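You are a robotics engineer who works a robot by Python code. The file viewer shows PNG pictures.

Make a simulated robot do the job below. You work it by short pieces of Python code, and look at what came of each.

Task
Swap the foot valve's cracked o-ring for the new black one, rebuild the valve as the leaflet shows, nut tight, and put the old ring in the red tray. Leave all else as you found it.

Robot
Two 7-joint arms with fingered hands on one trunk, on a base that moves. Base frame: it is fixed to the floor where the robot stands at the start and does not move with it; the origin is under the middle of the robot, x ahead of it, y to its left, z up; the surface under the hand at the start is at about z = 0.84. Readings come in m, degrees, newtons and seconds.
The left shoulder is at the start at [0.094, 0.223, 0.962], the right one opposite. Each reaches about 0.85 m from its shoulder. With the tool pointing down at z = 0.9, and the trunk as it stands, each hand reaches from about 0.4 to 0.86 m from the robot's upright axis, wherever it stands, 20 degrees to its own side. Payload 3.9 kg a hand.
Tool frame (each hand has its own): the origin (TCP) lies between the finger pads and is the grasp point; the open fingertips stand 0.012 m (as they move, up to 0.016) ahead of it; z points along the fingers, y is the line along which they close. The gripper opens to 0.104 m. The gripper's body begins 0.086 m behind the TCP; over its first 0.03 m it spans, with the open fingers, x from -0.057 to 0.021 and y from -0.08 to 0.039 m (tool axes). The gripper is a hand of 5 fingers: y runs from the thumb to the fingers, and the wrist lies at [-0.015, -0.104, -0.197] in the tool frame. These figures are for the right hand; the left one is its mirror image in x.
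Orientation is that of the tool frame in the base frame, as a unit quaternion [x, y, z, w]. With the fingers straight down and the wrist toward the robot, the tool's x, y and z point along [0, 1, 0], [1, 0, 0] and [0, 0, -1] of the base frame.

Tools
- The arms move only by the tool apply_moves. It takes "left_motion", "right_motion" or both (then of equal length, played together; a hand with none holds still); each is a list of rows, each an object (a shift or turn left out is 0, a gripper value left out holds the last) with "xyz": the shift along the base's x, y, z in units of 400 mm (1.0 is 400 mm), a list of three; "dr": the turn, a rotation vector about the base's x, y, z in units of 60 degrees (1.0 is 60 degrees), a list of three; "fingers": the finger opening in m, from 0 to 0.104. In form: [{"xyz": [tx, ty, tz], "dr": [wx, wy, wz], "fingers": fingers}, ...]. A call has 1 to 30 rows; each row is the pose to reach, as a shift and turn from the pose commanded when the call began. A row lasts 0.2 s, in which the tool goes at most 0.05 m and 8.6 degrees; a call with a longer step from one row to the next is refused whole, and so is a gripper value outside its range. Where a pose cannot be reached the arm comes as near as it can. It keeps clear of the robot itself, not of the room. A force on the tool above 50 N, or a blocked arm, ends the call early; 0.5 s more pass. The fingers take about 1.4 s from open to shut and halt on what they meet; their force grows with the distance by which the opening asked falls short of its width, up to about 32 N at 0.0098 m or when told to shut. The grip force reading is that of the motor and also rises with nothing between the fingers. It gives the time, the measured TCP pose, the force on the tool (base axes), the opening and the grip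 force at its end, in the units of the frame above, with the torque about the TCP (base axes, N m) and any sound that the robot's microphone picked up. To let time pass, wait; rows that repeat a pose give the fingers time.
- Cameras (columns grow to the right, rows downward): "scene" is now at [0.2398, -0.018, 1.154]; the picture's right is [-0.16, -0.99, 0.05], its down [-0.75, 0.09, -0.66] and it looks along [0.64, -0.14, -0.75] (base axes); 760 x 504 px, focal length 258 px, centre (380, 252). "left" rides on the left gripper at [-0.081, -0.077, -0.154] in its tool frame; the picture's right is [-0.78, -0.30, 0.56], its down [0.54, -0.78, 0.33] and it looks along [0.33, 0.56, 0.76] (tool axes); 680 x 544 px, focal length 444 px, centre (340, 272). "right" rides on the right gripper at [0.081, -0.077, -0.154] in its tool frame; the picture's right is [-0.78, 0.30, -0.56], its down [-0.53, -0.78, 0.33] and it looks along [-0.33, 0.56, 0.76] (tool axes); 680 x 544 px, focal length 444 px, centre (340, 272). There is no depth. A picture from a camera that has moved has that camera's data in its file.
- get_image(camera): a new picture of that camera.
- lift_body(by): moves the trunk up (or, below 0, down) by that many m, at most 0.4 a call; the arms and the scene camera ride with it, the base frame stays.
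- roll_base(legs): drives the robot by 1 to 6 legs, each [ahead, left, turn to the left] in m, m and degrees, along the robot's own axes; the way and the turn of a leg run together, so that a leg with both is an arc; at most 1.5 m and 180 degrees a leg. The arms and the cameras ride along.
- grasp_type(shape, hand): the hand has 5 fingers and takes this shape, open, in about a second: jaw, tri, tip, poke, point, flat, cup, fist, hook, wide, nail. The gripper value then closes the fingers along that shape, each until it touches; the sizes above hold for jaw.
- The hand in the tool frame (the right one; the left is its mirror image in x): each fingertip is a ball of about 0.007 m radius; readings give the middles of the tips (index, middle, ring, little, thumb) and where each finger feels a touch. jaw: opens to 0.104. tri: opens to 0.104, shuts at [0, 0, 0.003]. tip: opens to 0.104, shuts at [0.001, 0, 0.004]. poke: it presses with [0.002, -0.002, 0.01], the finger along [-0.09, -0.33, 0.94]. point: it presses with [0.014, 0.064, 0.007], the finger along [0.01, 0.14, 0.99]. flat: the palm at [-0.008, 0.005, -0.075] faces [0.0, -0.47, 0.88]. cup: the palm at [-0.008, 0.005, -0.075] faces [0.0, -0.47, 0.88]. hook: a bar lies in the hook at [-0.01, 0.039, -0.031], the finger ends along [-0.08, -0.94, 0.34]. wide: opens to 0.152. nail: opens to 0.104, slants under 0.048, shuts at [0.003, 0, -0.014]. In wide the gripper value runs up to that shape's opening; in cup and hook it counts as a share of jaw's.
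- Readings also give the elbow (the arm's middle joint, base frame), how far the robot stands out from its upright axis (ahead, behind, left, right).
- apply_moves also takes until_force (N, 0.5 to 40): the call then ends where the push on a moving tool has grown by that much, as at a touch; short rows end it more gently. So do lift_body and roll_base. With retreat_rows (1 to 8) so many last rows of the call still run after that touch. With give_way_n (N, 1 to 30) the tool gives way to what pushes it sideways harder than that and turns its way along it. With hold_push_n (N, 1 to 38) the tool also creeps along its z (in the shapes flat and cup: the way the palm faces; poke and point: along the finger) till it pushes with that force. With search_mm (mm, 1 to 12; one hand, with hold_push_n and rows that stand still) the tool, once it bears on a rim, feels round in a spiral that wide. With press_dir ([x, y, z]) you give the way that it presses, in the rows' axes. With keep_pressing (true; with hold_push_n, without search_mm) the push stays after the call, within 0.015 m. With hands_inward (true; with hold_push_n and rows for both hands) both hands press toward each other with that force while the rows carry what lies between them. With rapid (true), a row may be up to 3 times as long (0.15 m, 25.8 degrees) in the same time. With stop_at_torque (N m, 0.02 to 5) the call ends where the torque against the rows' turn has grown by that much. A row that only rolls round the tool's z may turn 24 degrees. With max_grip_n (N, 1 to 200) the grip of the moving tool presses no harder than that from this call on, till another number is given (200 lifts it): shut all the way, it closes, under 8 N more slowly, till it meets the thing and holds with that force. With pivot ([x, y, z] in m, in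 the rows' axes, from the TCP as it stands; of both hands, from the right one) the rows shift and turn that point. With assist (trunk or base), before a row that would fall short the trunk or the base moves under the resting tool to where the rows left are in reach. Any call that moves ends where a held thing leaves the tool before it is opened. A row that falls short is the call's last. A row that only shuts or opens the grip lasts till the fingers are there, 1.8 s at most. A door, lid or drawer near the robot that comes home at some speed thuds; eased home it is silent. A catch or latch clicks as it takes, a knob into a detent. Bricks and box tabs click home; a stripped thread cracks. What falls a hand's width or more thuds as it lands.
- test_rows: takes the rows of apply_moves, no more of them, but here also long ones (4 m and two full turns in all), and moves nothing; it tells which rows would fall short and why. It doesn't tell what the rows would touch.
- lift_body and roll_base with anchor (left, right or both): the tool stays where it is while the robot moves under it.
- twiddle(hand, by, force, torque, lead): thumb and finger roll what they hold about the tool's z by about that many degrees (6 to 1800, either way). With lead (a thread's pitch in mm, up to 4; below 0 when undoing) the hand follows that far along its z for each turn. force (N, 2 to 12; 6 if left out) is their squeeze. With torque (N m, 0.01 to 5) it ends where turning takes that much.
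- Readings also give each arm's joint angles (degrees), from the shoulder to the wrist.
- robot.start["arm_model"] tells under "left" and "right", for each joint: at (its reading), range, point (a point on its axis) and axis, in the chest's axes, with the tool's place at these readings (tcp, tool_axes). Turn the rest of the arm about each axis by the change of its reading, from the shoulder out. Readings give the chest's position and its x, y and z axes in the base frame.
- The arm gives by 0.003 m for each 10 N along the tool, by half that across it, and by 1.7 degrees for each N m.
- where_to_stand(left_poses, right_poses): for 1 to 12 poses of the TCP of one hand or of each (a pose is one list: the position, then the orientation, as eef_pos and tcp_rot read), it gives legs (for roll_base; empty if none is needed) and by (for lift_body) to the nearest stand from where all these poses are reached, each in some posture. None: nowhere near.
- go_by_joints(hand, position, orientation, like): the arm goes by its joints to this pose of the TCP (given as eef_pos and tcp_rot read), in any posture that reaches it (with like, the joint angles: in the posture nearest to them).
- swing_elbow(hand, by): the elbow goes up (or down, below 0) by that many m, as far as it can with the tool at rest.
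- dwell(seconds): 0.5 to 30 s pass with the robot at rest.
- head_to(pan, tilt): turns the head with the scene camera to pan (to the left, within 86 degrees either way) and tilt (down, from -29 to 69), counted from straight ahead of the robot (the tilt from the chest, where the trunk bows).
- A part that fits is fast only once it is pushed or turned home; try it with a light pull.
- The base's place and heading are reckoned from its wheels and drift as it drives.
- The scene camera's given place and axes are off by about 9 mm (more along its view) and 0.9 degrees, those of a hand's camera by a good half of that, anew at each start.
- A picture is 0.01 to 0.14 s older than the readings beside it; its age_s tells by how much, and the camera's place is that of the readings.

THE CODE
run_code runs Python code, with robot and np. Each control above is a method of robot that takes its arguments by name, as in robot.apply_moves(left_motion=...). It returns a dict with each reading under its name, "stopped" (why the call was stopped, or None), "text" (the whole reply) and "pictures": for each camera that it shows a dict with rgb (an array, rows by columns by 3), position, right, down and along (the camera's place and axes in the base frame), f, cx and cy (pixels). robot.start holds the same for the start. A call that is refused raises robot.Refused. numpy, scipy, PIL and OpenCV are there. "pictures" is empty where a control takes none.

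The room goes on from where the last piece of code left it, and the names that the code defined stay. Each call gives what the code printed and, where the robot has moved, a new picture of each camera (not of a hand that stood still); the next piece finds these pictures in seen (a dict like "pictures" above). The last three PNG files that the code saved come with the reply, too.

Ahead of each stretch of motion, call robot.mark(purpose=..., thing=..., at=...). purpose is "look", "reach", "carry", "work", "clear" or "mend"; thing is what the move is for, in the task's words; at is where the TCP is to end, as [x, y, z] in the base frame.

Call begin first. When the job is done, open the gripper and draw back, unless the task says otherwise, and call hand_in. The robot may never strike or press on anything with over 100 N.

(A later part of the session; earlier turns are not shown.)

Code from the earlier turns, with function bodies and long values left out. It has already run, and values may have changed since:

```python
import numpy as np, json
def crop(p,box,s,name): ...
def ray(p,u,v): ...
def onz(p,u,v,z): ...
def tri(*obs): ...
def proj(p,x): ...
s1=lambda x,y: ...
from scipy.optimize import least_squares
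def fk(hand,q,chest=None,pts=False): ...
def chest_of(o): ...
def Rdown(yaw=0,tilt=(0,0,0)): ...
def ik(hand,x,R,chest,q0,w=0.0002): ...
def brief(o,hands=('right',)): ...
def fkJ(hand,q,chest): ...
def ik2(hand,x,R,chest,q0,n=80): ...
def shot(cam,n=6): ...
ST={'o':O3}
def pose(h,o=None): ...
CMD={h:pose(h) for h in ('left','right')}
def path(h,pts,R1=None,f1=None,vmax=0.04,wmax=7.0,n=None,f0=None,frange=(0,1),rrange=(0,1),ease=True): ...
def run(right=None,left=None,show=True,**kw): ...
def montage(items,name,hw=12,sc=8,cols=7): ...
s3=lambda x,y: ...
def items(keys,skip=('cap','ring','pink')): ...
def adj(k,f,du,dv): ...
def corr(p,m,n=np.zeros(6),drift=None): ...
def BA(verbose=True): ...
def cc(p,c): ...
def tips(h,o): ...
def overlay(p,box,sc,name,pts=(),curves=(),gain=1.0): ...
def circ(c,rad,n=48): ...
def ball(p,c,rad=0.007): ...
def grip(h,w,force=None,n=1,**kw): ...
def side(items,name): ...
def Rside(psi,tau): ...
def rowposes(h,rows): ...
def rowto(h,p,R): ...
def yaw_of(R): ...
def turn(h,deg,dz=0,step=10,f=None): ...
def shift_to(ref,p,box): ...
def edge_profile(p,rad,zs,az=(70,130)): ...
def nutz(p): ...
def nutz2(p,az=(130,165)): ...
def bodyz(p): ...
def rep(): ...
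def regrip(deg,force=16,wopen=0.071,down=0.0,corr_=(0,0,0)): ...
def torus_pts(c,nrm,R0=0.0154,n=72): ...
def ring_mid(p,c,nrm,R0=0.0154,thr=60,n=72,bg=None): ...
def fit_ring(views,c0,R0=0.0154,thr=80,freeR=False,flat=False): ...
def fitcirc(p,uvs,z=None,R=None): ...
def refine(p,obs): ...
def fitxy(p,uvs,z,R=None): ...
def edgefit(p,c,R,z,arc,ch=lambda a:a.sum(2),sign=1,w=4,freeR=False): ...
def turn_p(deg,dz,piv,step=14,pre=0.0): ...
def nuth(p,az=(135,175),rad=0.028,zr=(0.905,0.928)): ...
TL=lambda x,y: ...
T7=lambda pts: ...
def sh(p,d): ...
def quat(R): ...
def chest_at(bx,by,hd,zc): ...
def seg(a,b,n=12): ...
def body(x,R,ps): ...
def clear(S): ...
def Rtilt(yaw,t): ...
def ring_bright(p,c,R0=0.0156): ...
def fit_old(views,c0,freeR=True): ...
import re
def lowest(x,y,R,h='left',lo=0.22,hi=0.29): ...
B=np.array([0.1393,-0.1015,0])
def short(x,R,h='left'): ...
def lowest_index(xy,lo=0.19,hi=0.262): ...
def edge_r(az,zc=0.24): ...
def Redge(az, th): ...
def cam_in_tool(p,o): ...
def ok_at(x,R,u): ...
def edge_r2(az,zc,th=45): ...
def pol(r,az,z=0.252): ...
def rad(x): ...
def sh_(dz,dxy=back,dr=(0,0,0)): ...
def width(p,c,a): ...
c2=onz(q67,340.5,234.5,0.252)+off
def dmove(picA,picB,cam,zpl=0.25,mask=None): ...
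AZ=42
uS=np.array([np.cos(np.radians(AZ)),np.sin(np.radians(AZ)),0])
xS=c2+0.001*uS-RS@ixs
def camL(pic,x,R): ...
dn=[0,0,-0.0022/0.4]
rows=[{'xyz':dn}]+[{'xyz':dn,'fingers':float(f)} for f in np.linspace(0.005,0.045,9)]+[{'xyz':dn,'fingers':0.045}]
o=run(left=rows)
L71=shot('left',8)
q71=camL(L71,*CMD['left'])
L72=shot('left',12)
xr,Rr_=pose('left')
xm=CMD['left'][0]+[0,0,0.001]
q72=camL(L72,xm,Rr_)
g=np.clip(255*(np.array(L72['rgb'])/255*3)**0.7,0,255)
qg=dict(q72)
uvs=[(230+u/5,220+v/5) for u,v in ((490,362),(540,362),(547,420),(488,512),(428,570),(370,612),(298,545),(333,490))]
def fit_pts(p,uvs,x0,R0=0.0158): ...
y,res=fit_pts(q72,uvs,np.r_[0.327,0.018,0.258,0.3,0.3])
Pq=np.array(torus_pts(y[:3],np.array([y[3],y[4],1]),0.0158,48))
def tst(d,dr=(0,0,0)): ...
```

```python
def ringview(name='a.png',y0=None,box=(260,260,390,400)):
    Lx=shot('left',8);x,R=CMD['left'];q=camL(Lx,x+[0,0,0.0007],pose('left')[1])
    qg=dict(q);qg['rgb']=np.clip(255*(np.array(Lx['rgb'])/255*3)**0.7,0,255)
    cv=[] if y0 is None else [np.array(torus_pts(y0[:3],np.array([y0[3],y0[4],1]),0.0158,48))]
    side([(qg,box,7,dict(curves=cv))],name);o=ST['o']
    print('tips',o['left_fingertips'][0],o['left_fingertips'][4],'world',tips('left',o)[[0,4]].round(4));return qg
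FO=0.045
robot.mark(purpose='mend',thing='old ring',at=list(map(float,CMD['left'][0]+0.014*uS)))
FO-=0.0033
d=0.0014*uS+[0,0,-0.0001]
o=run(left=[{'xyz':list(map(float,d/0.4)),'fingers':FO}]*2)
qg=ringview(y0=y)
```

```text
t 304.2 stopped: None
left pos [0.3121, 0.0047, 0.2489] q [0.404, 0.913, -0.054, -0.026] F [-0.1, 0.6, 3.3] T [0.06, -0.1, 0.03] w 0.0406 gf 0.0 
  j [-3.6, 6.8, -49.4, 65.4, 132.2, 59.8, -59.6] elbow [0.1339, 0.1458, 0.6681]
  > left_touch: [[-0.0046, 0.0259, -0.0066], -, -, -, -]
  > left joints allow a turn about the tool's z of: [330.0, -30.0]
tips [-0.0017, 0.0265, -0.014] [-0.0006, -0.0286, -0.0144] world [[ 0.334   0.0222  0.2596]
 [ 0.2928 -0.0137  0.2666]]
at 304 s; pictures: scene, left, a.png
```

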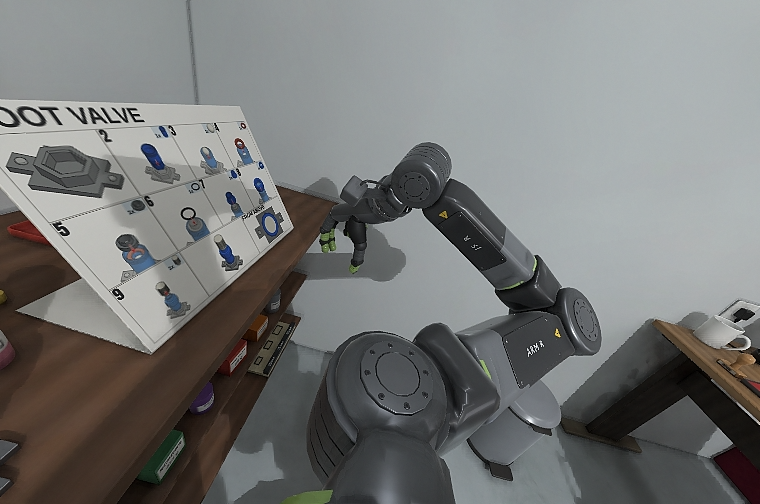

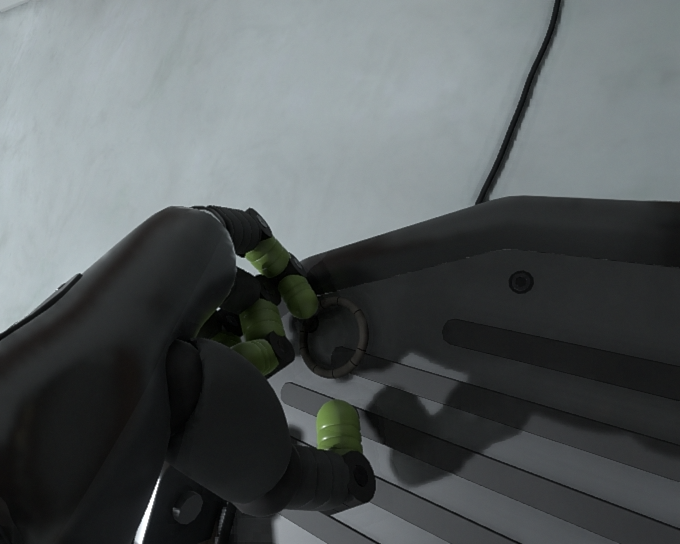

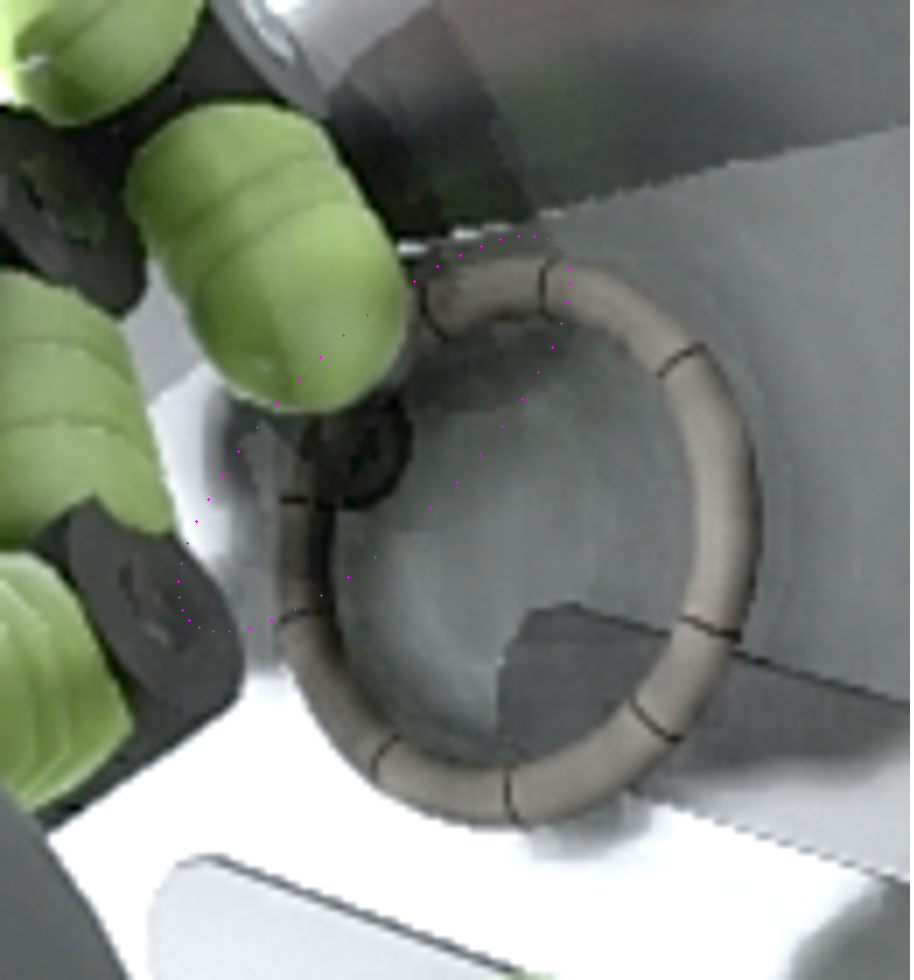

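```python
d=0.0025*uS
o=run(left=[{'xyz':list(map(float,d/2/0.4))},{'xyz':list(map(float,d/0.4))}])
qg=ringview(y0=y)
```

```text
t 305.0 stopped: None
left pos [0.3124, 0.0074, 0.2491] q [0.405, 0.912, -0.053, -0.025] F [-0.9, -0.6, 4.9] T [0.06, -0.11, 0.01] w 0.0417 gf 0.1 
  j [-3.6, 7.0, -49.3, 65.6, 132.2, 59.7, -59.7] elbow [0.1347, 0.1481, 0.6704]
  > left_touch: [[-0.0043, 0.0249, -0.0071], -, -, -, -]
  > left joints allow a turn about the tool's z of: [330.0, -40.0]
tips [-0.0013, 0.0277, -0.0147] [-0.0006, -0.0286, -0.0144] world [[ 0.335   0.026   0.2605]
 [ 0.293  -0.011   0.2667]]
at 305 s; pictures: scene, a.png
```

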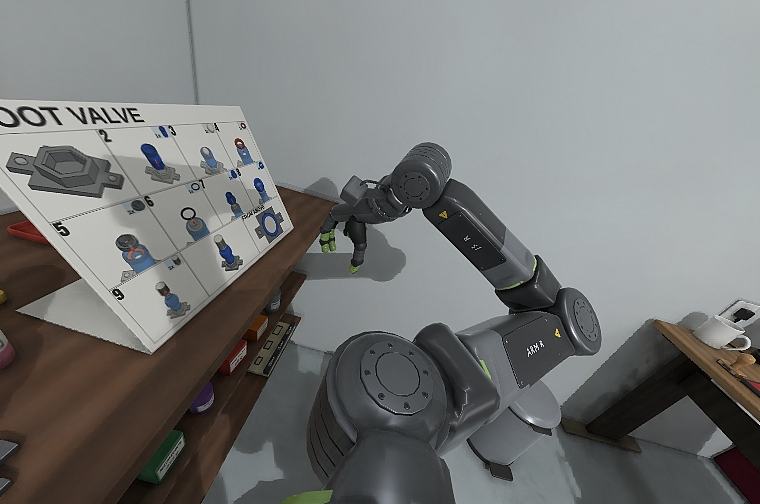

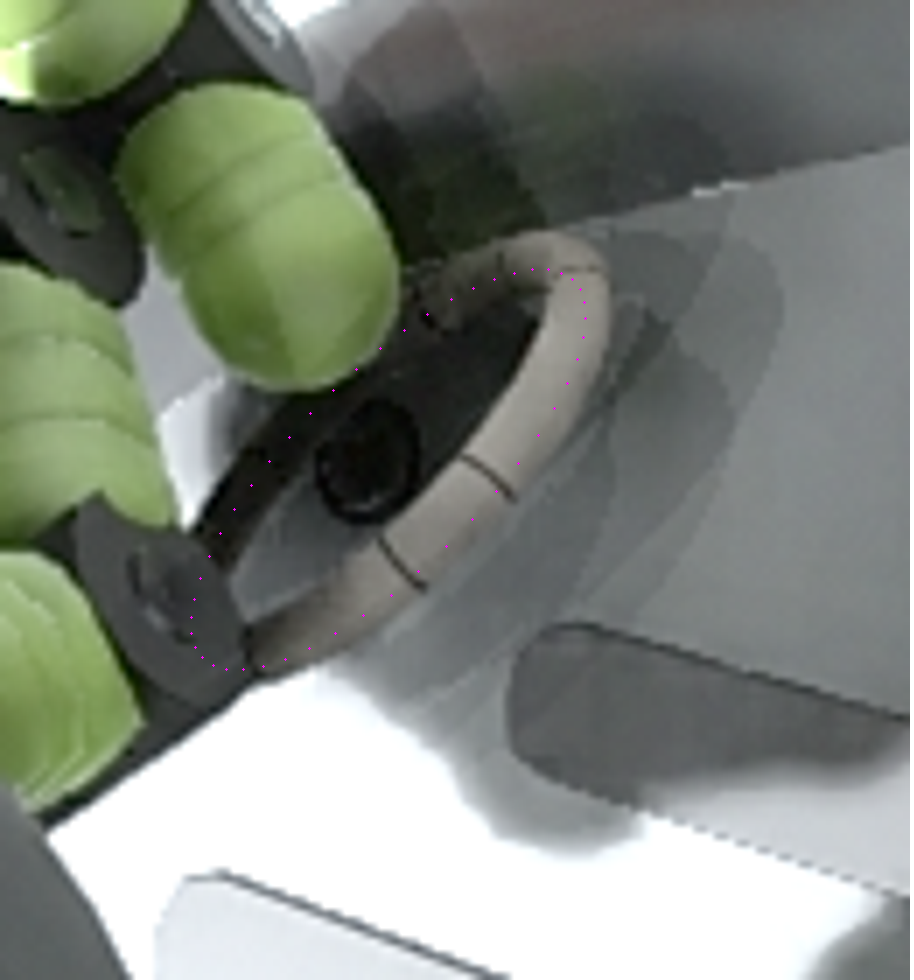

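```python
def creep(n,step=0.0032,lead=0.0,dz=-0.00008):
    global FO
    rows=[];d=np.zeros(3)
    for i in range(n):
        d=d+(step/2+lead/n)*uS+[0,0,dz]
        rows.append({'xyz':list(map(float,(d-0.2*step*uS)/0.4)),'fingers':float(FO)})
        FO-=step
        rows.append({'xyz':list(map(float,d/0.4)),'fingers':float(FO)})
    rows.append(dict(rows[-1]))
    return run(left=rows)
o=creep(3)
print(FO);qg=ringview(y0=y)
```

```text
t 307.1 stopped: None
left pos [0.3176, 0.0113, 0.2482] q [0.404, 0.913, -0.054, -0.026] F [-0.2, 0.7, 3.1] T [0.05, -0.08, 0.03] w 0.0332 gf 0.1 
  j [-3.2, 7.2, -48.9, 65.7, 132.8, 59.4, -60.3] elbow [0.1353, 0.1485, 0.6733]
  > left_touch: [[-0.0027, 0.0202, -0.0068], -, -, -, -]
  > left joints allow a turn about the tool's z of: [170.0, -40.0]
0.0321
tips [-0.002, 0.0228, -0.0135] [-0.002, -0.024, -0.0154] world [[ 0.3369  0.0261  0.2589]
 [ 0.3027 -0.005   0.2664]]
at 307 s; pictures: scene, left, a.png
```

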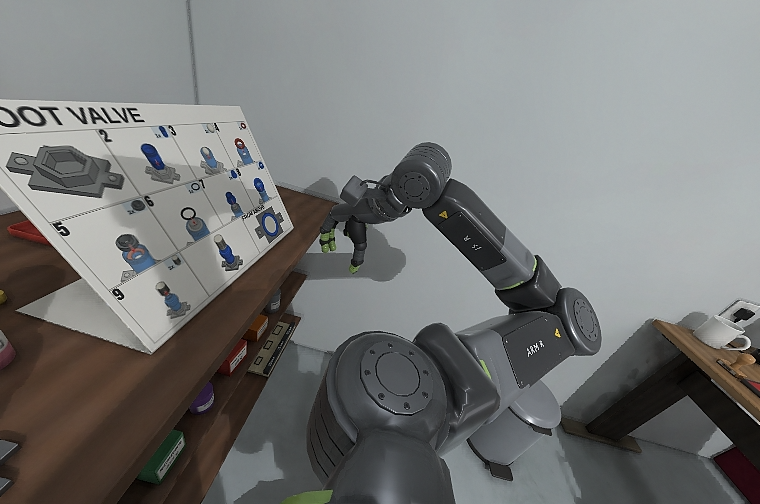

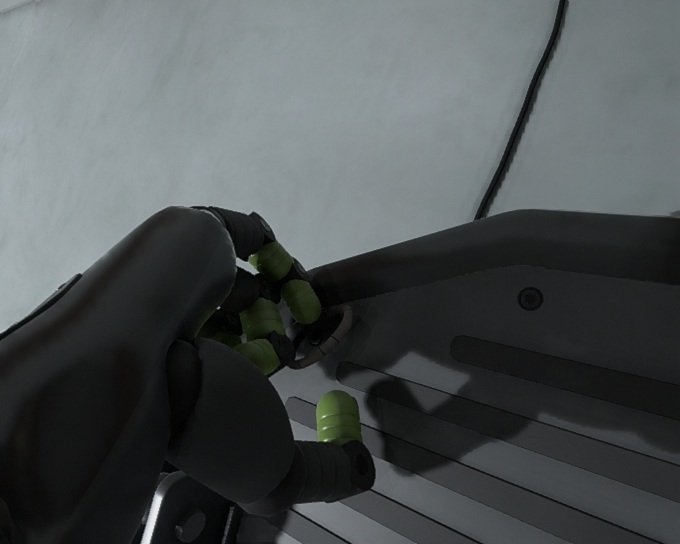

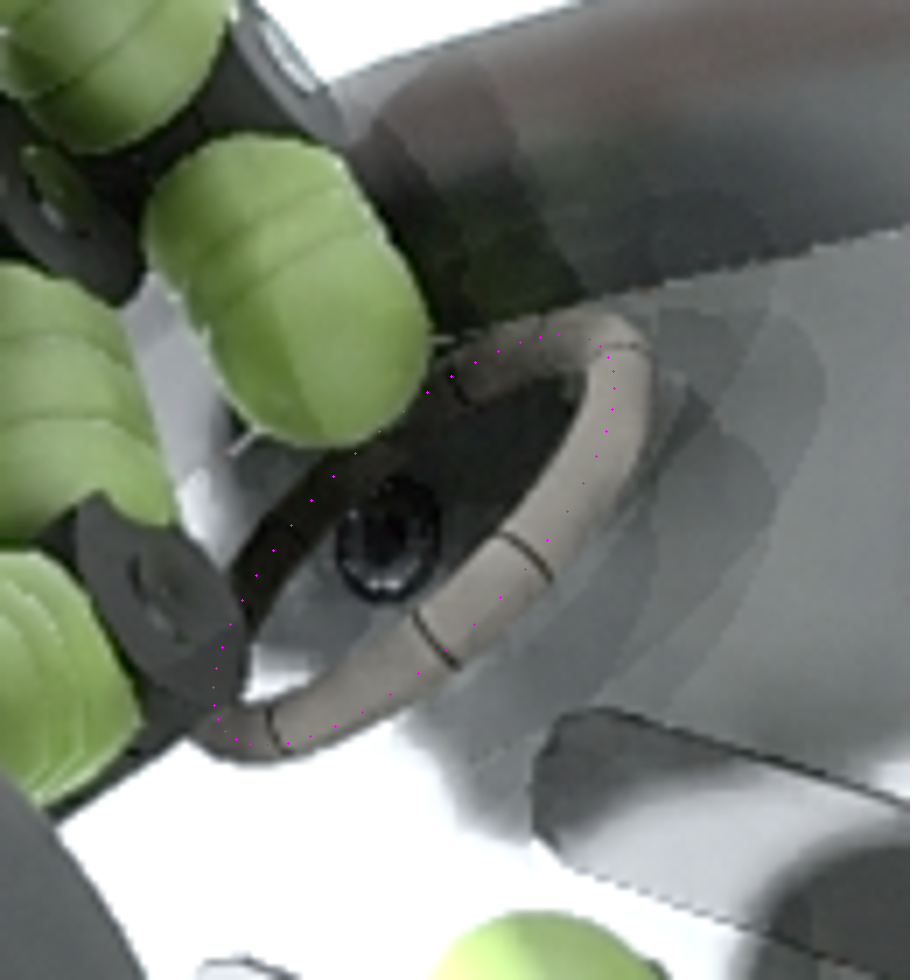

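```python
o=creep(3,lead=0.0003)
print(FO);qg=ringview(y0=y,box=(260,270,390,420))
```

```text
t 309.0 stopped: None
left pos [0.3205, 0.0148, 0.2478] q [0.405, 0.912, -0.053, -0.027] F [0.1, -0.5, 0.9] T [0.0, -0.04, -0.01] w 0.0221 gf 0.1 
  j [-3.0, 7.6, -48.6, 65.8, 133.3, 59.0, -60.8] elbow [0.1363, 0.1511, 0.6703]
  > left_touch: [[-0.0065, 0.0135, -0.0063], -, -, -, -]
  > left joints allow a turn about the tool's z of: [330.0, -50.0]
0.022499999999999992
tips [-0.0028, 0.0181, -0.0139] [-0.002, -0.0194, -0.016] world [[0.337  0.0258 0.2594]
 [0.309  0.0016 0.266 ]]
at 309 s; pictures: scene, left, a.png
```

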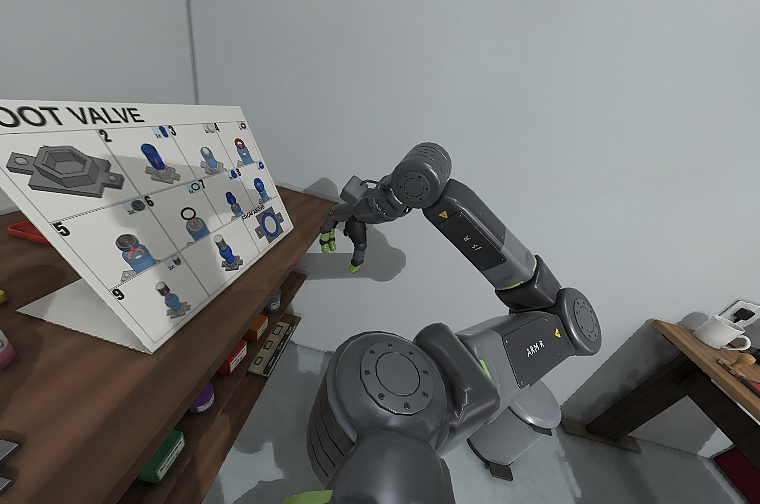

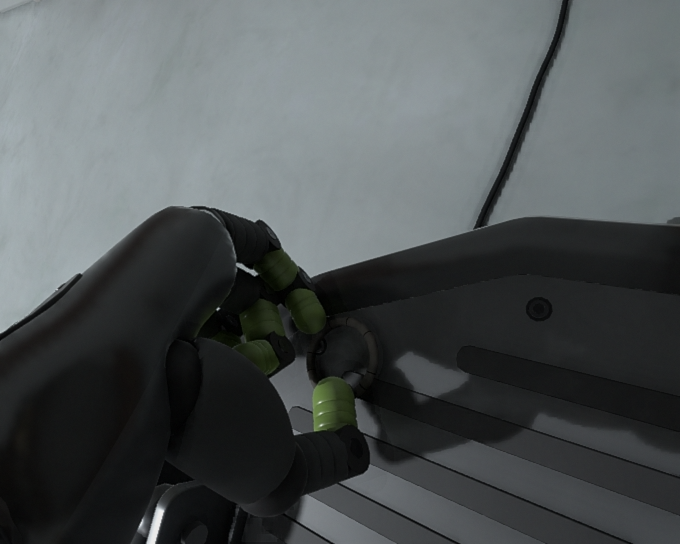

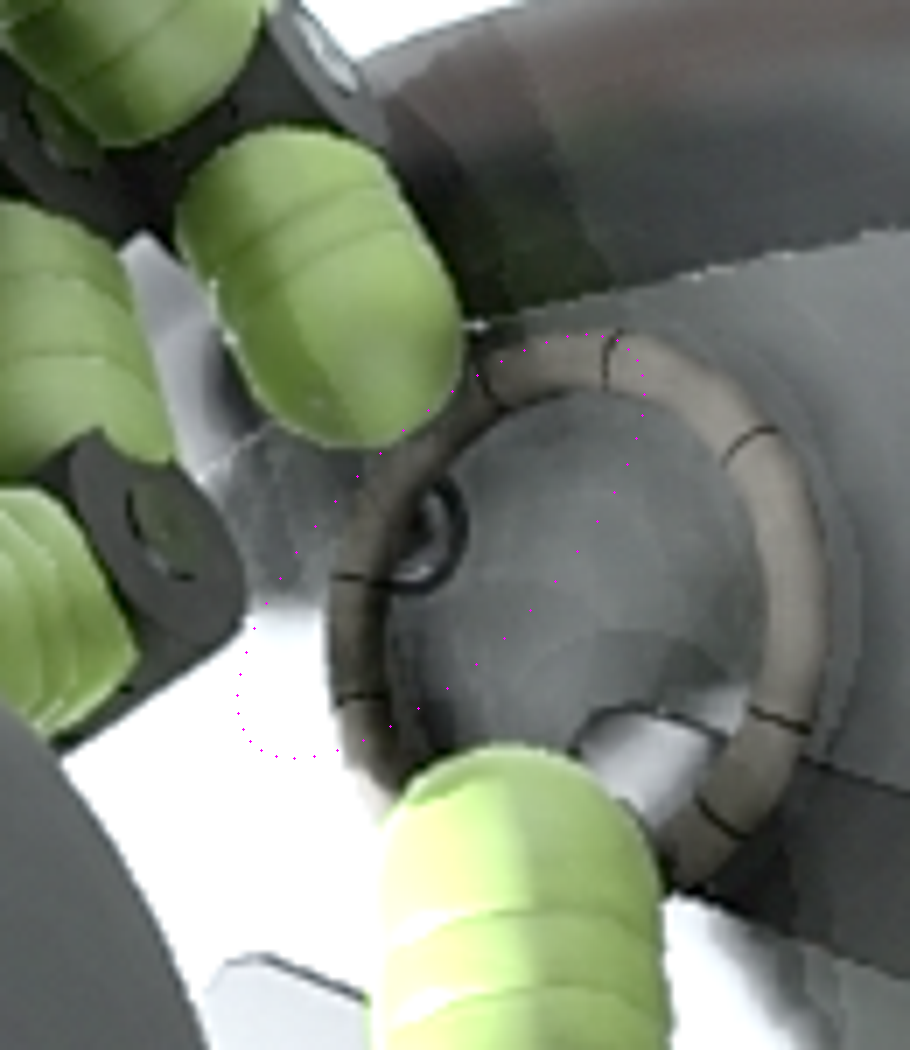

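```python
def fit_flat(q,uvs,c0):
    Pp=np.array([onz(q,u,v,0.2518) for u,v in uvs])
    rr=least_squares(lambda y:np.linalg.norm(Pp[:,:2]-y[:2],axis=1)-y[2],[c0[0],c0[1],0.0156]);print('ring',rr.x.round(4),rr.fun.round(4));return np.r_[rr.x[:2],0.2518]
uvs=[(260+u/7,270+v/7) for u,v in ((487,390),(613,360),(750,445),(795,590),(780,718),(720,817),(363,698),(362,580),(400,480))]
c3=fit_flat(qg,uvs,c2);print(rad(c3))
xa,Ra_=CMD['left'];ft=np.array(ST['o']['left_fingertips'])
ia=xa+Ra_@ft[0];print('index cmd',ia,'rel ring (u,lat)',(ia-c3)@uS,(ia-c3)@Ra_[:,0])
R18=Redge(AZ,18);i17=np.array([-0.0026,0.0155,-0.0139])
xB=c3+(0.0158-0.0058)*uS-R18@i17;xB[2]=0.2625-(R18@i17)[2];print(xB,xa)
rows=path('left',[xa+[0,0,0.005],xB+[0,0,0.002],xB],R1=R18,n=4)
for r_ in rows[1:]: r_['fingers']=0.017
print(robot.test_rows(left_motion=rows)['text'][:200])
```

```text
ring [0.3239 0.0112 0.0157] [-0.0001  0.0001  0.0002 -0.0002 -0.     -0.      0.0002  0.     -0.0002]
(0.2162, 31.4)
index cmd [0.3376 0.0261 0.2592] rel ring (u,lat) 0.020151300576947077 0.0018906783669779413
[0.3154 0.0071 0.2541] [0.3211 0.015  0.2476]
every row is in reach
left fingertips at the last pose, as now bent (base frame): [[0.334, 0.019, 0.262], [0.318, 0.02, 0.301], [0.307, 0.032, 0.309], [0.3, 0.041, 0.316], [0.307, -0.004, 0.274]]
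at 309 s; pictures: scene
```

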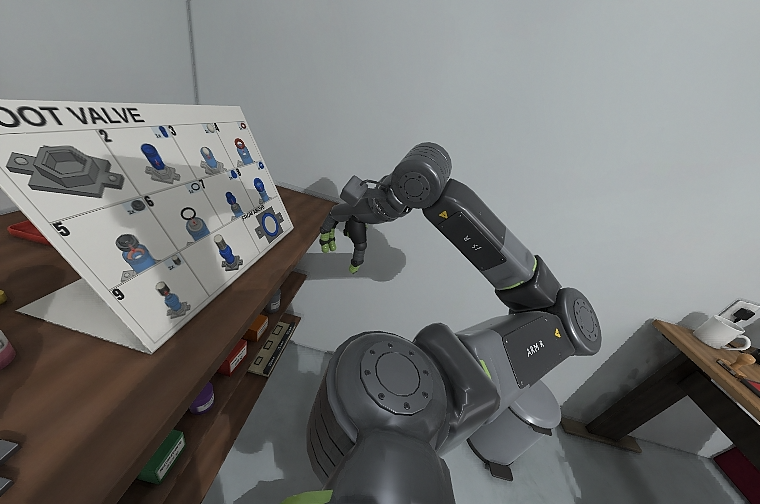

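```python
robot.mark(purpose='mend',thing='old ring',at=list(map(float,xB)))
o=run(left=rows+[rows[-1]]);FO=0.017
def limit_dz():
    lo,hi=-0.010,0.0
    for _ in range(6):
        m=(lo+hi)/2
        if tst([0,0,m])=='ok': hi=m
        else: lo=m
    return hi+0.003
print('limit dz',limit_dz())
y3=np.r_[c3,0,0]
def ringview(name='a.png',y0=None,box=(260,270,390,420),dz=0.0):
    Lx=shot('left',8);x,R=CMD['left'];q=camL(Lx,x+[0,0,dz],pose('left')[1])
    qg=dict(q);m=np.median(np.array(Lx['rgb'])[300:400,300:400]);qg['rgb']=np.clip(255*(np.array(Lx['rgb'])/m*0.3)**0.7,0,255)
    cv=[] if y0 is None else [np.array(torus_pts(y0[:3],np.array([y0[3],y0[4],1]),0.0158,48))]
    side([(qg,box,7,dict(curves=cv))],name);o=ST['o'];ft=np.array(o['left_fingertips'])[[0,4]]
    print('tips',ft,'cmd world',(x+ft@R.T).round(4));return qg
qg=ringview(y0=y3)
```

```text
t 310.4 stopped: None
left pos [0.3154, 0.0051, 0.2543] q [0.401, 0.903, -0.14, -0.066] F [-0.4, -0.2, 0.5] T [-0.02, 0.01, 0.02] w 0.0159 gf 0.0 
  j [-3.3, 10.8, -46.1, 73.0, 149.6, 56.6, -73.4] elbow [0.1366, 0.17, 0.6708]
  > left joints allow a turn about the tool's z of: [160.0, 0.0]
limit dz 0.0003437500000000003
tips [[-0.0038  0.0166 -0.0131]
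 [-0.0038 -0.0161 -0.0148]] cmd world [[ 0.3327  0.0175  0.2614]
 [ 0.31   -0.003   0.2731]]
at 310 s; pictures: scene, left, a.png
```

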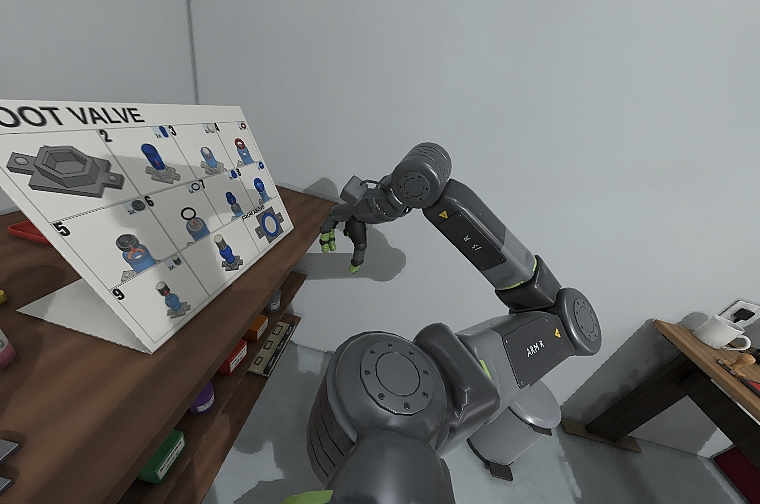

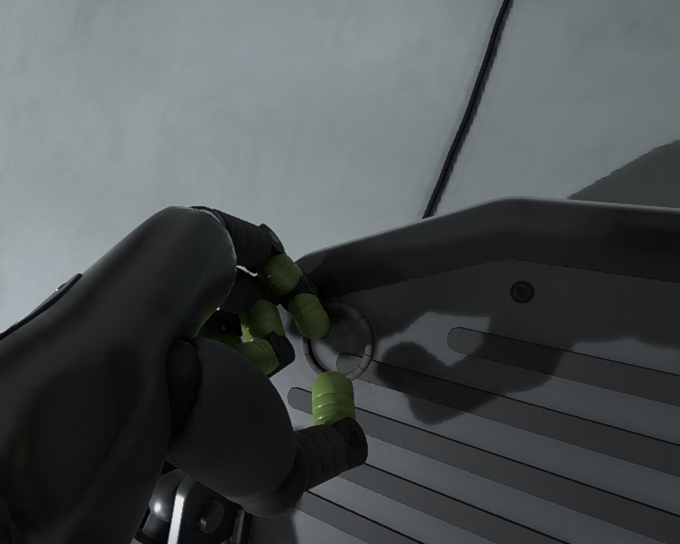

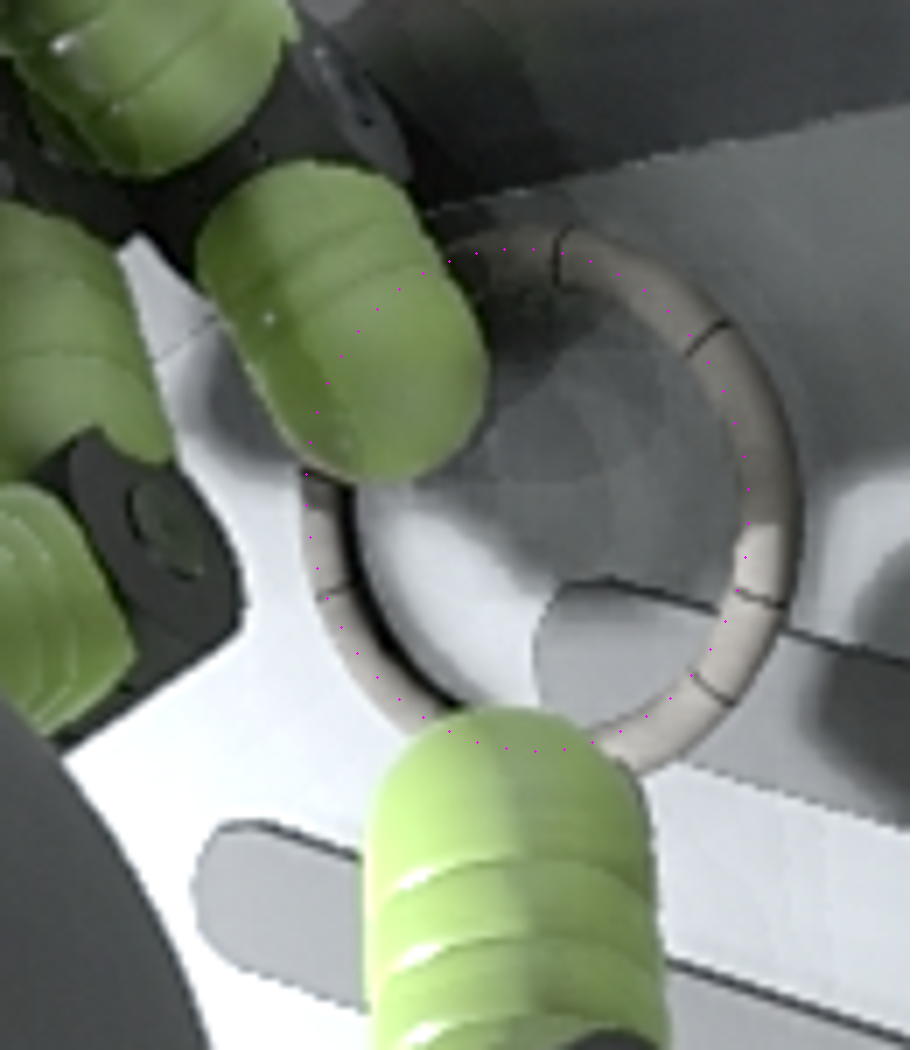

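```python
robot.mark(purpose='mend',thing='old ring',at=list(map(float,xB)))
o=run(left=[{'xyz':[0,0,0],'fingers':f} for f in (0.0205,0.024,0.0275,0.031,0.031,0.031)]);FO=0.031
qg=ringview(y0=y3)
```

```text
t 312.4 stopped: None
left pos [0.3153, 0.0049, 0.2542] q [0.401, 0.903, -0.14, -0.066] F [0.0, 0.8, 0.0] T [0.02, 0.01, 0.0] w 0.0314 gf 0.0 
  j [-3.3, 10.8, -46.1, 73.0, 149.5, 56.6, -73.4] elbow [0.1366, 0.17, 0.6708]
  > left joints allow a turn about the tool's z of: [140.0, -60.0]
tips [[-0.002   0.023  -0.0135]
 [-0.0017 -0.0232 -0.0156]] cmd world [[ 0.3361  0.023   0.2598]
 [ 0.3037 -0.0057  0.2761]]
at 312 s; pictures: scene, left, a.png
```

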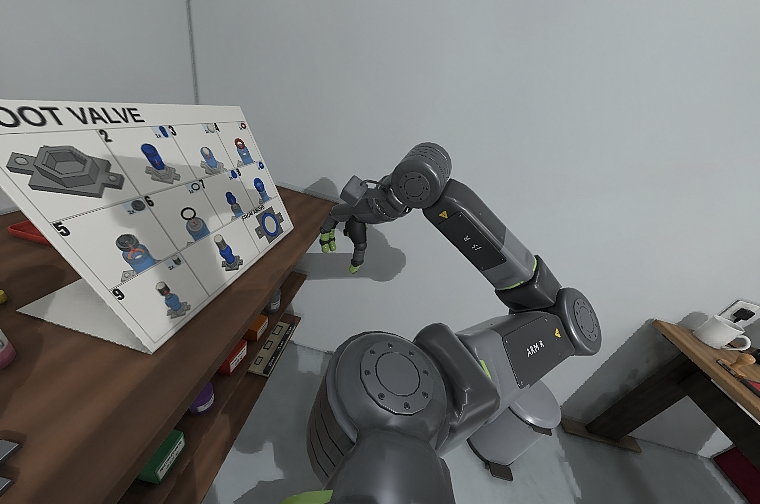

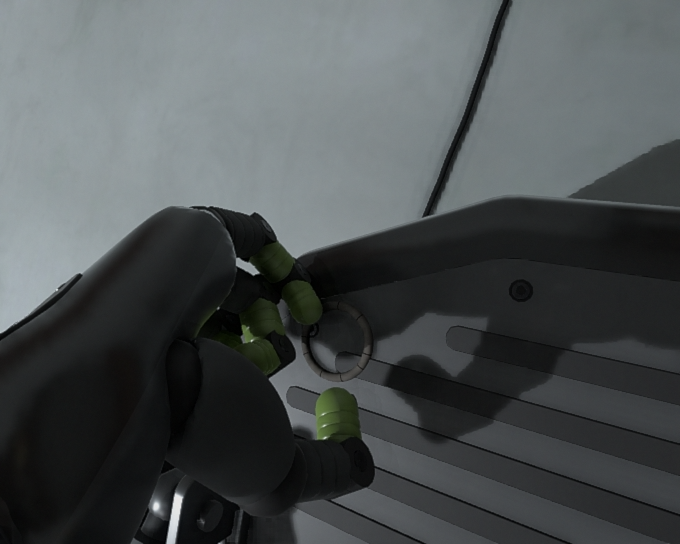

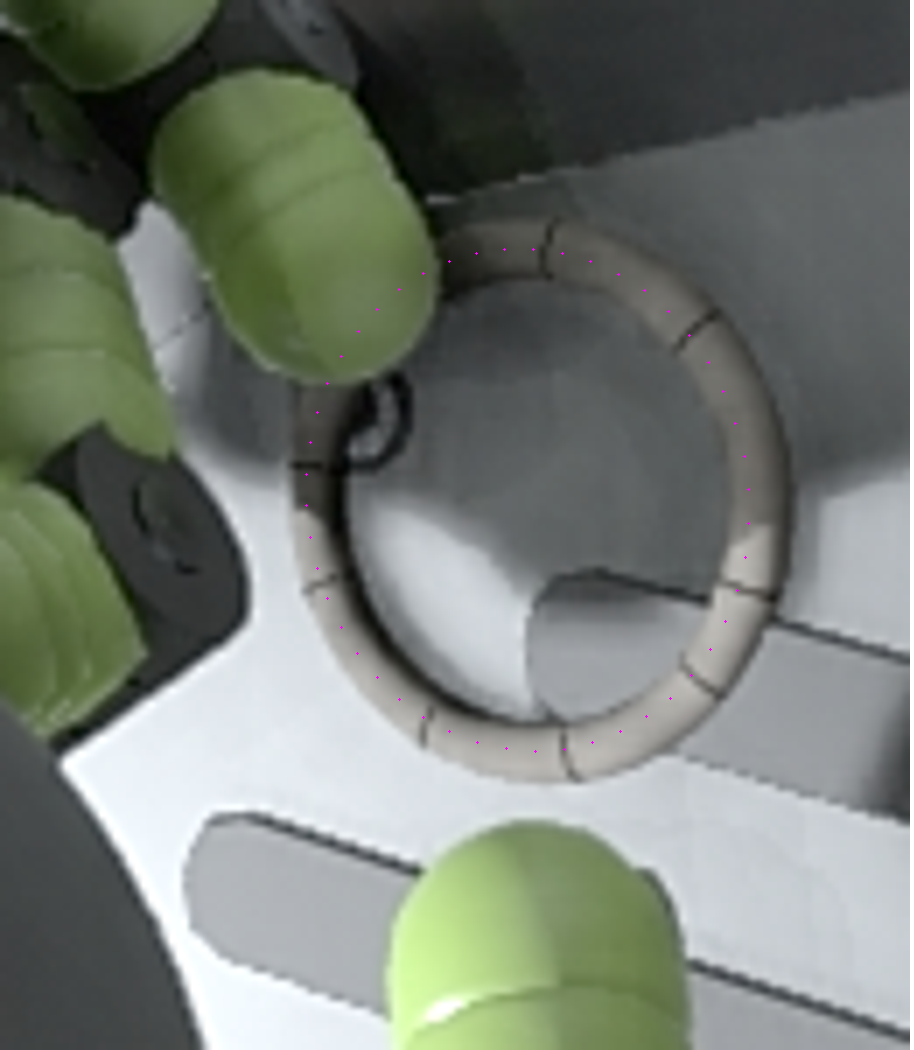

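```python
print('limit dz now',limit_dz())
xa,Ra_=CMD['left'];ft=np.array(ST['o']['left_fingertips']);ic=xa+Ra_@ft[0]
def pose_about(th,pt_tool,pt_world): R=Redge(AZ,th);return pt_world-R@pt_tool,R
def lim_for(th):
    lo,hi=-0.012,0.004
    for _ in range(7):
        m=(lo+hi)/2;x,R=pose_about(th,ft[0],ic+[0,0,m]);xu,_=pose_about(th,ft[0],ic+[0,0,0.008])
        t=robot.test_rows(left_motion=[rowto('left',xa+[0,0,0.008],Ra_),rowto('left',xu,R),rowto('left',x,R)])['text']
        if t.startswith('every'): hi=m
        else: lo=m
    return round(hi+0.003,4)
for th in (25,18,12,7,3,0): print(th,lim_for(th))
```

```text
limit dz now -0.00043749999999999995
25 0.0025
18 -0.0003
12 -0.0003
7 -0.0004
3 -0.0003
0 0.0
at 312 s; pictures: scene
```

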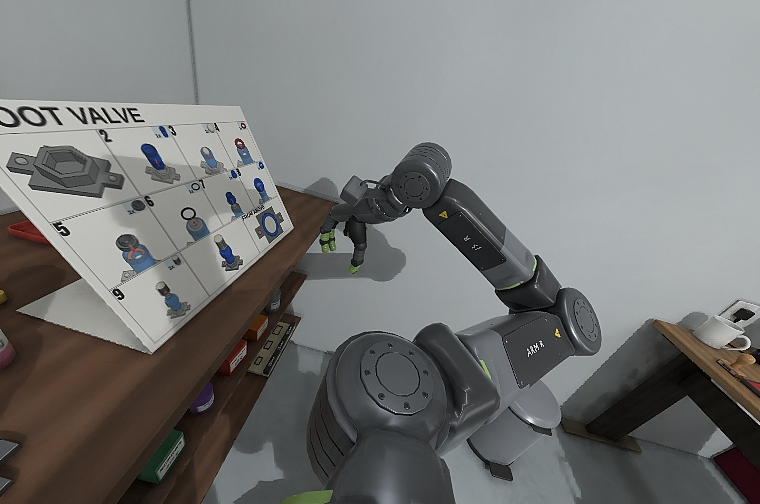

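```python
R11=Redge(AZ,11);i07=np.array([-0.0034,0.0108,-0.0139])
xC=c3+(0.0158-0.0085)*uS-R11@i07;xC[2]=0.2612-(R11@i07)[2];print(xC,xa)
rows=path('left',[(xa+xC)/2+[0,0,0.002],xC],R1=R11,n=3)
for r_ in rows: r_['fingers']=0.007
print(robot.test_rows(left_motion=rows)['text'][:100])
robot.mark(purpose='mend',thing='old ring',at=list(map(float,xC)))
# fingers first start closing (the tip rises), the arm follows
o=run(left=[{'xyz':[0,0,0.001/0.4],'fingers':0.007}]+rows+[rows[-1]]);FO=0.007
print('limit dz',limit_dz())
qg=ringview(y0=y3)
```

```text
[0.3172 0.0097 0.2496] [0.3154 0.0071 0.2541]
every row is in reach
left fingertips at the last pose, as now bent (base frame): [[0.338, 0.025, 0.
t 313.9 stopped: None
left pos [0.318, 0.0092, 0.2499] q [0.404, 0.91, -0.089, -0.04] F [-1.3, 0.2, -0.8] T [-0.04, -0.01, -0.01] w 0.009 gf 0.3 
  j [-3.6, 8.6, -47.2, 68.9, 138.8, 57.4, -65.6] elbow [0.1317, 0.1549, 0.6729]
  > left joints allow a turn about the tool's z of: [320.0, -50.0]
limit dz -0.00043749999999999995
tips [[-0.004   0.0094 -0.014 ]
 [-0.0014 -0.0119 -0.015 ]] cmd world [[0.3287 0.0147 0.2616]
 [0.3115 0.0028 0.2666]]
at 314 s; pictures: scene, left, a.png
```

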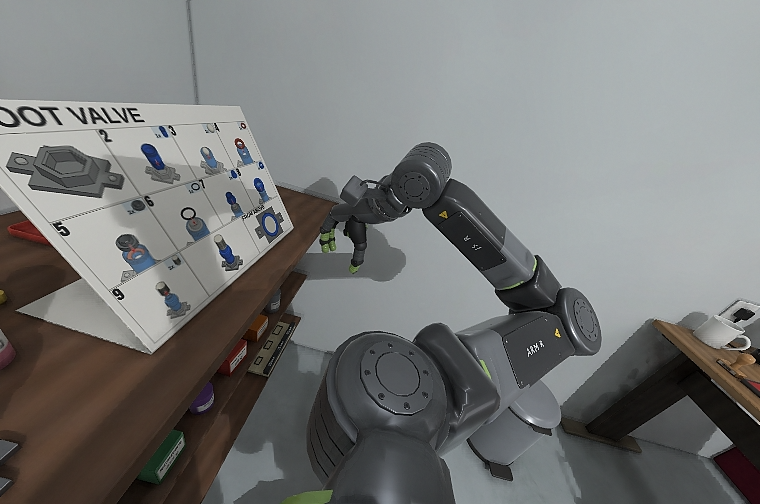

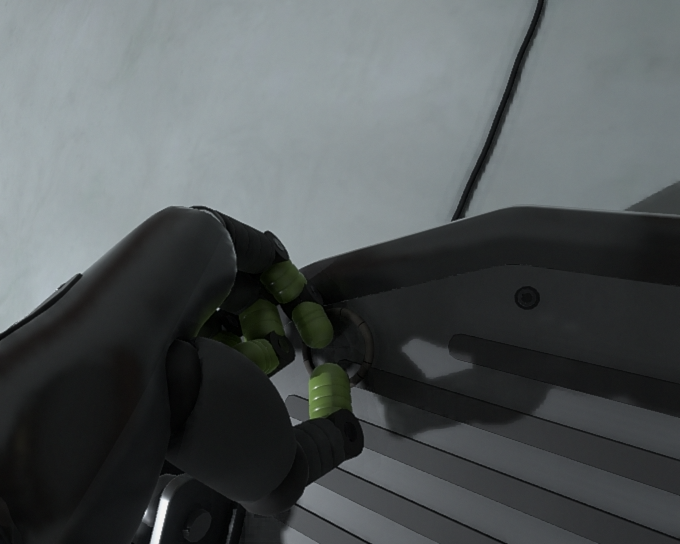

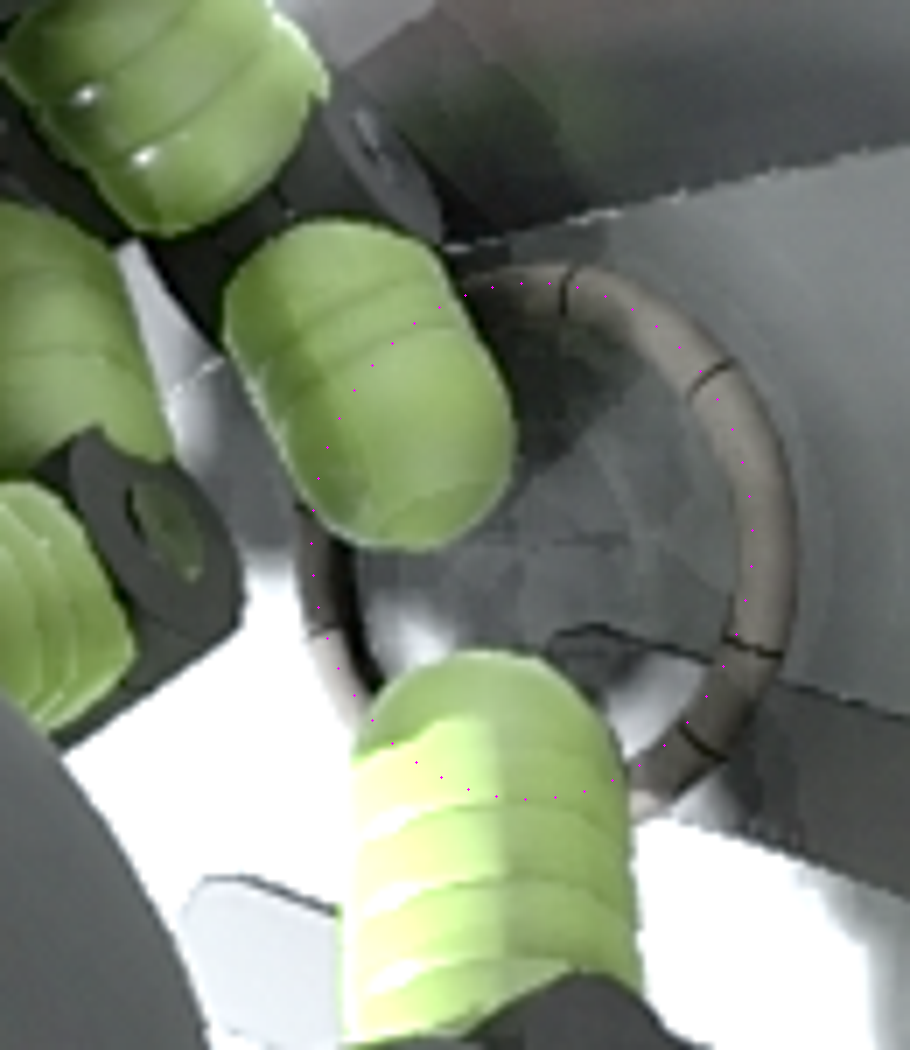

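```python
robot.mark(purpose='mend',thing='old ring',at=list(map(float,xC)))
o=run(left=[{'xyz':[0,0,-0.0003/0.4],'fingers':f} for f in (0.012,0.016,0.020,0.024,0.028,0.032,0.032,0.032)]);FO=0.032
qg=ringview(y0=y3)
```

```text
t 316.9 stopped: None
left pos [0.3178, 0.0101, 0.2507] q [0.404, 0.91, -0.088, -0.04] F [-0.1, 0.7, 2.7] T [0.01, -0.04, 0.02] w 0.0343 gf 0.1 
  j [-3.7, 8.6, -47.2, 69.0, 138.7, 57.5, -65.6] elbow [0.1317, 0.1549, 0.6729]
  > left_touch: [[-0.0028, 0.0235, -0.0065], -, -, -, -]
  > left joints allow a turn about the tool's z of: [320.0, -50.0]
tips [[-0.0023  0.0242 -0.0137]
 [-0.0024 -0.0236 -0.0141]] cmd world [[ 0.3383  0.0256  0.2581]
 [ 0.3035 -0.0058  0.2677]]
at 317 s; pictures: scene, left, a.png
```

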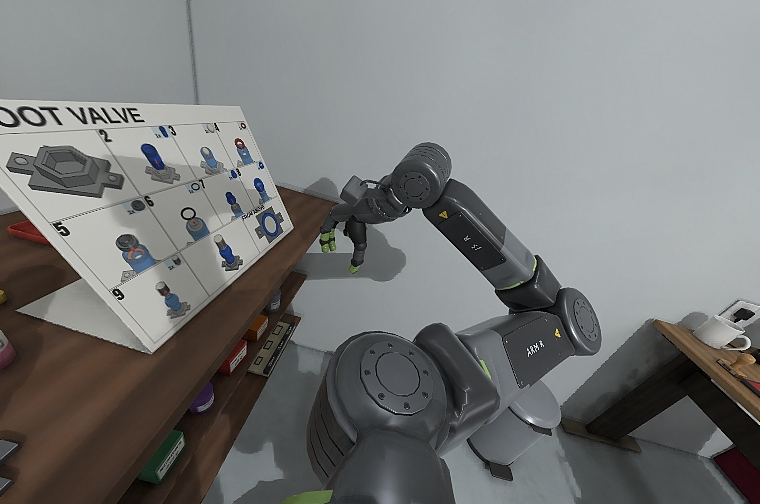

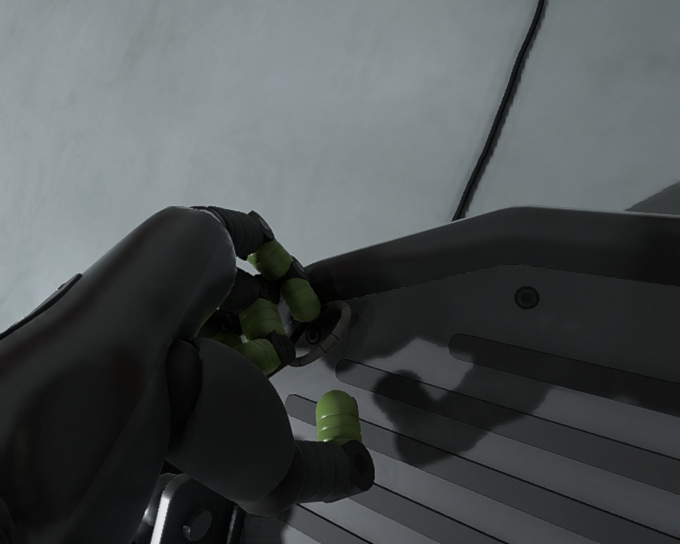

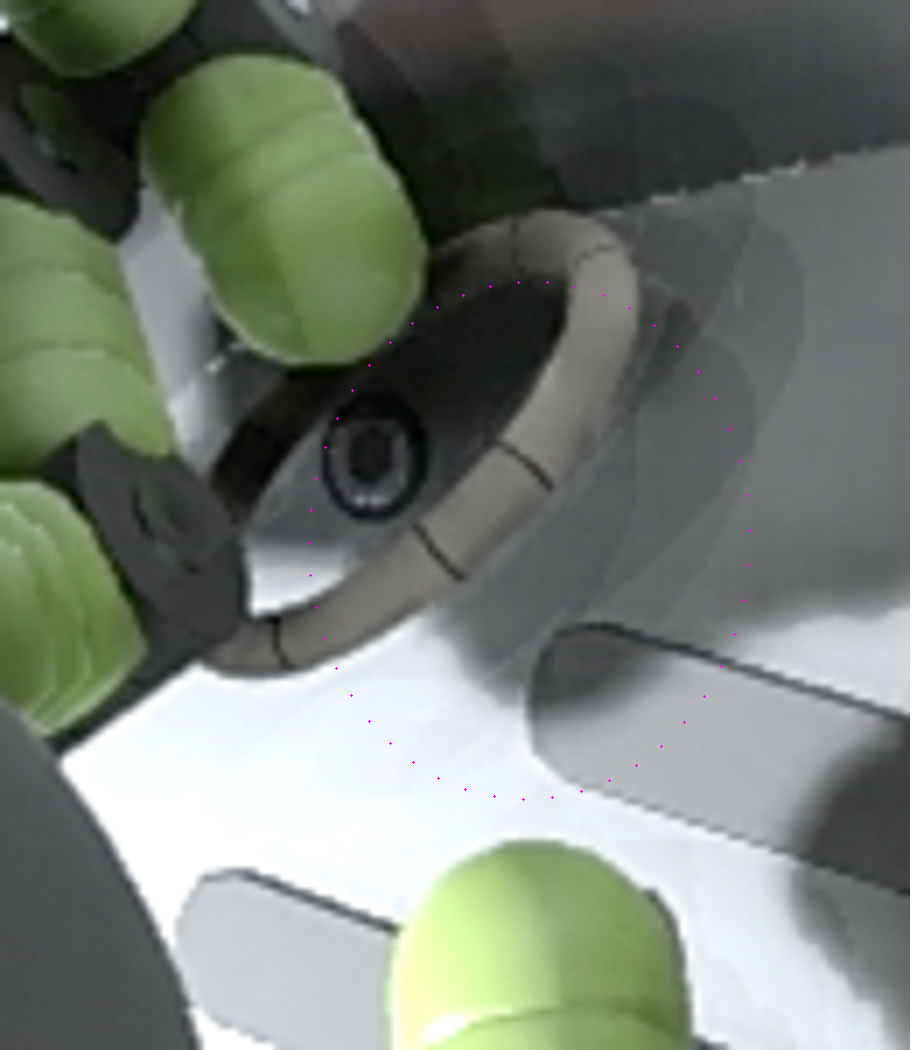

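```python
xa,Ra_=CMD['left'];itool=np.array([-0.0022,0.0238,-0.0138]);cw=xa+Ra_@itool+[0,0,-0.007];ct=Ra_.T@(cw-xa)
rows=[]
for k,th in enumerate((8.5,6,3.5,1,0)):
    x,R=pose_about(th,ct,cw+0.0001*(k+1)*uS+[0,0,0.00002*(k+1)]);rows.append(rowto('left',x,R))
print(robot.test_rows(left_motion=rows)['text'][:60])
robot.mark(purpose='mend',thing='old ring',at=list(map(float,x)))
o=run(left=rows)
qg=ringview(y0=y3)
```

```text
every row is in reach
left fingertips at the last pose, as n
t 318.2 stopped: None
left pos [0.3189, 0.0105, 0.2469] q [0.404, 0.915, -0.003, -0.002] F [1.0, 0.1, 4.7] T [0.07, -0.11, 0.0] w 0.0309 gf 0.1 
  j [-2.9, 4.1, -50.0, 59.5, 123.4, 62.1, -52.7] elbow [0.1395, 0.1298, 0.6699]
  > left_touch: [[-0.0028, 0.0212, -0.0071], -, -, -, -]
  > left joints allow a turn about the tool's z of: [330.0, -20.0]
tips [[-0.0025  0.0232 -0.0132]
 [-0.0024 -0.0236 -0.0141]] cmd world [[ 0.3371  0.0243  0.2577]
 [ 0.3022 -0.007   0.2586]]
at 318 s; pictures: scene, left, a.png
```

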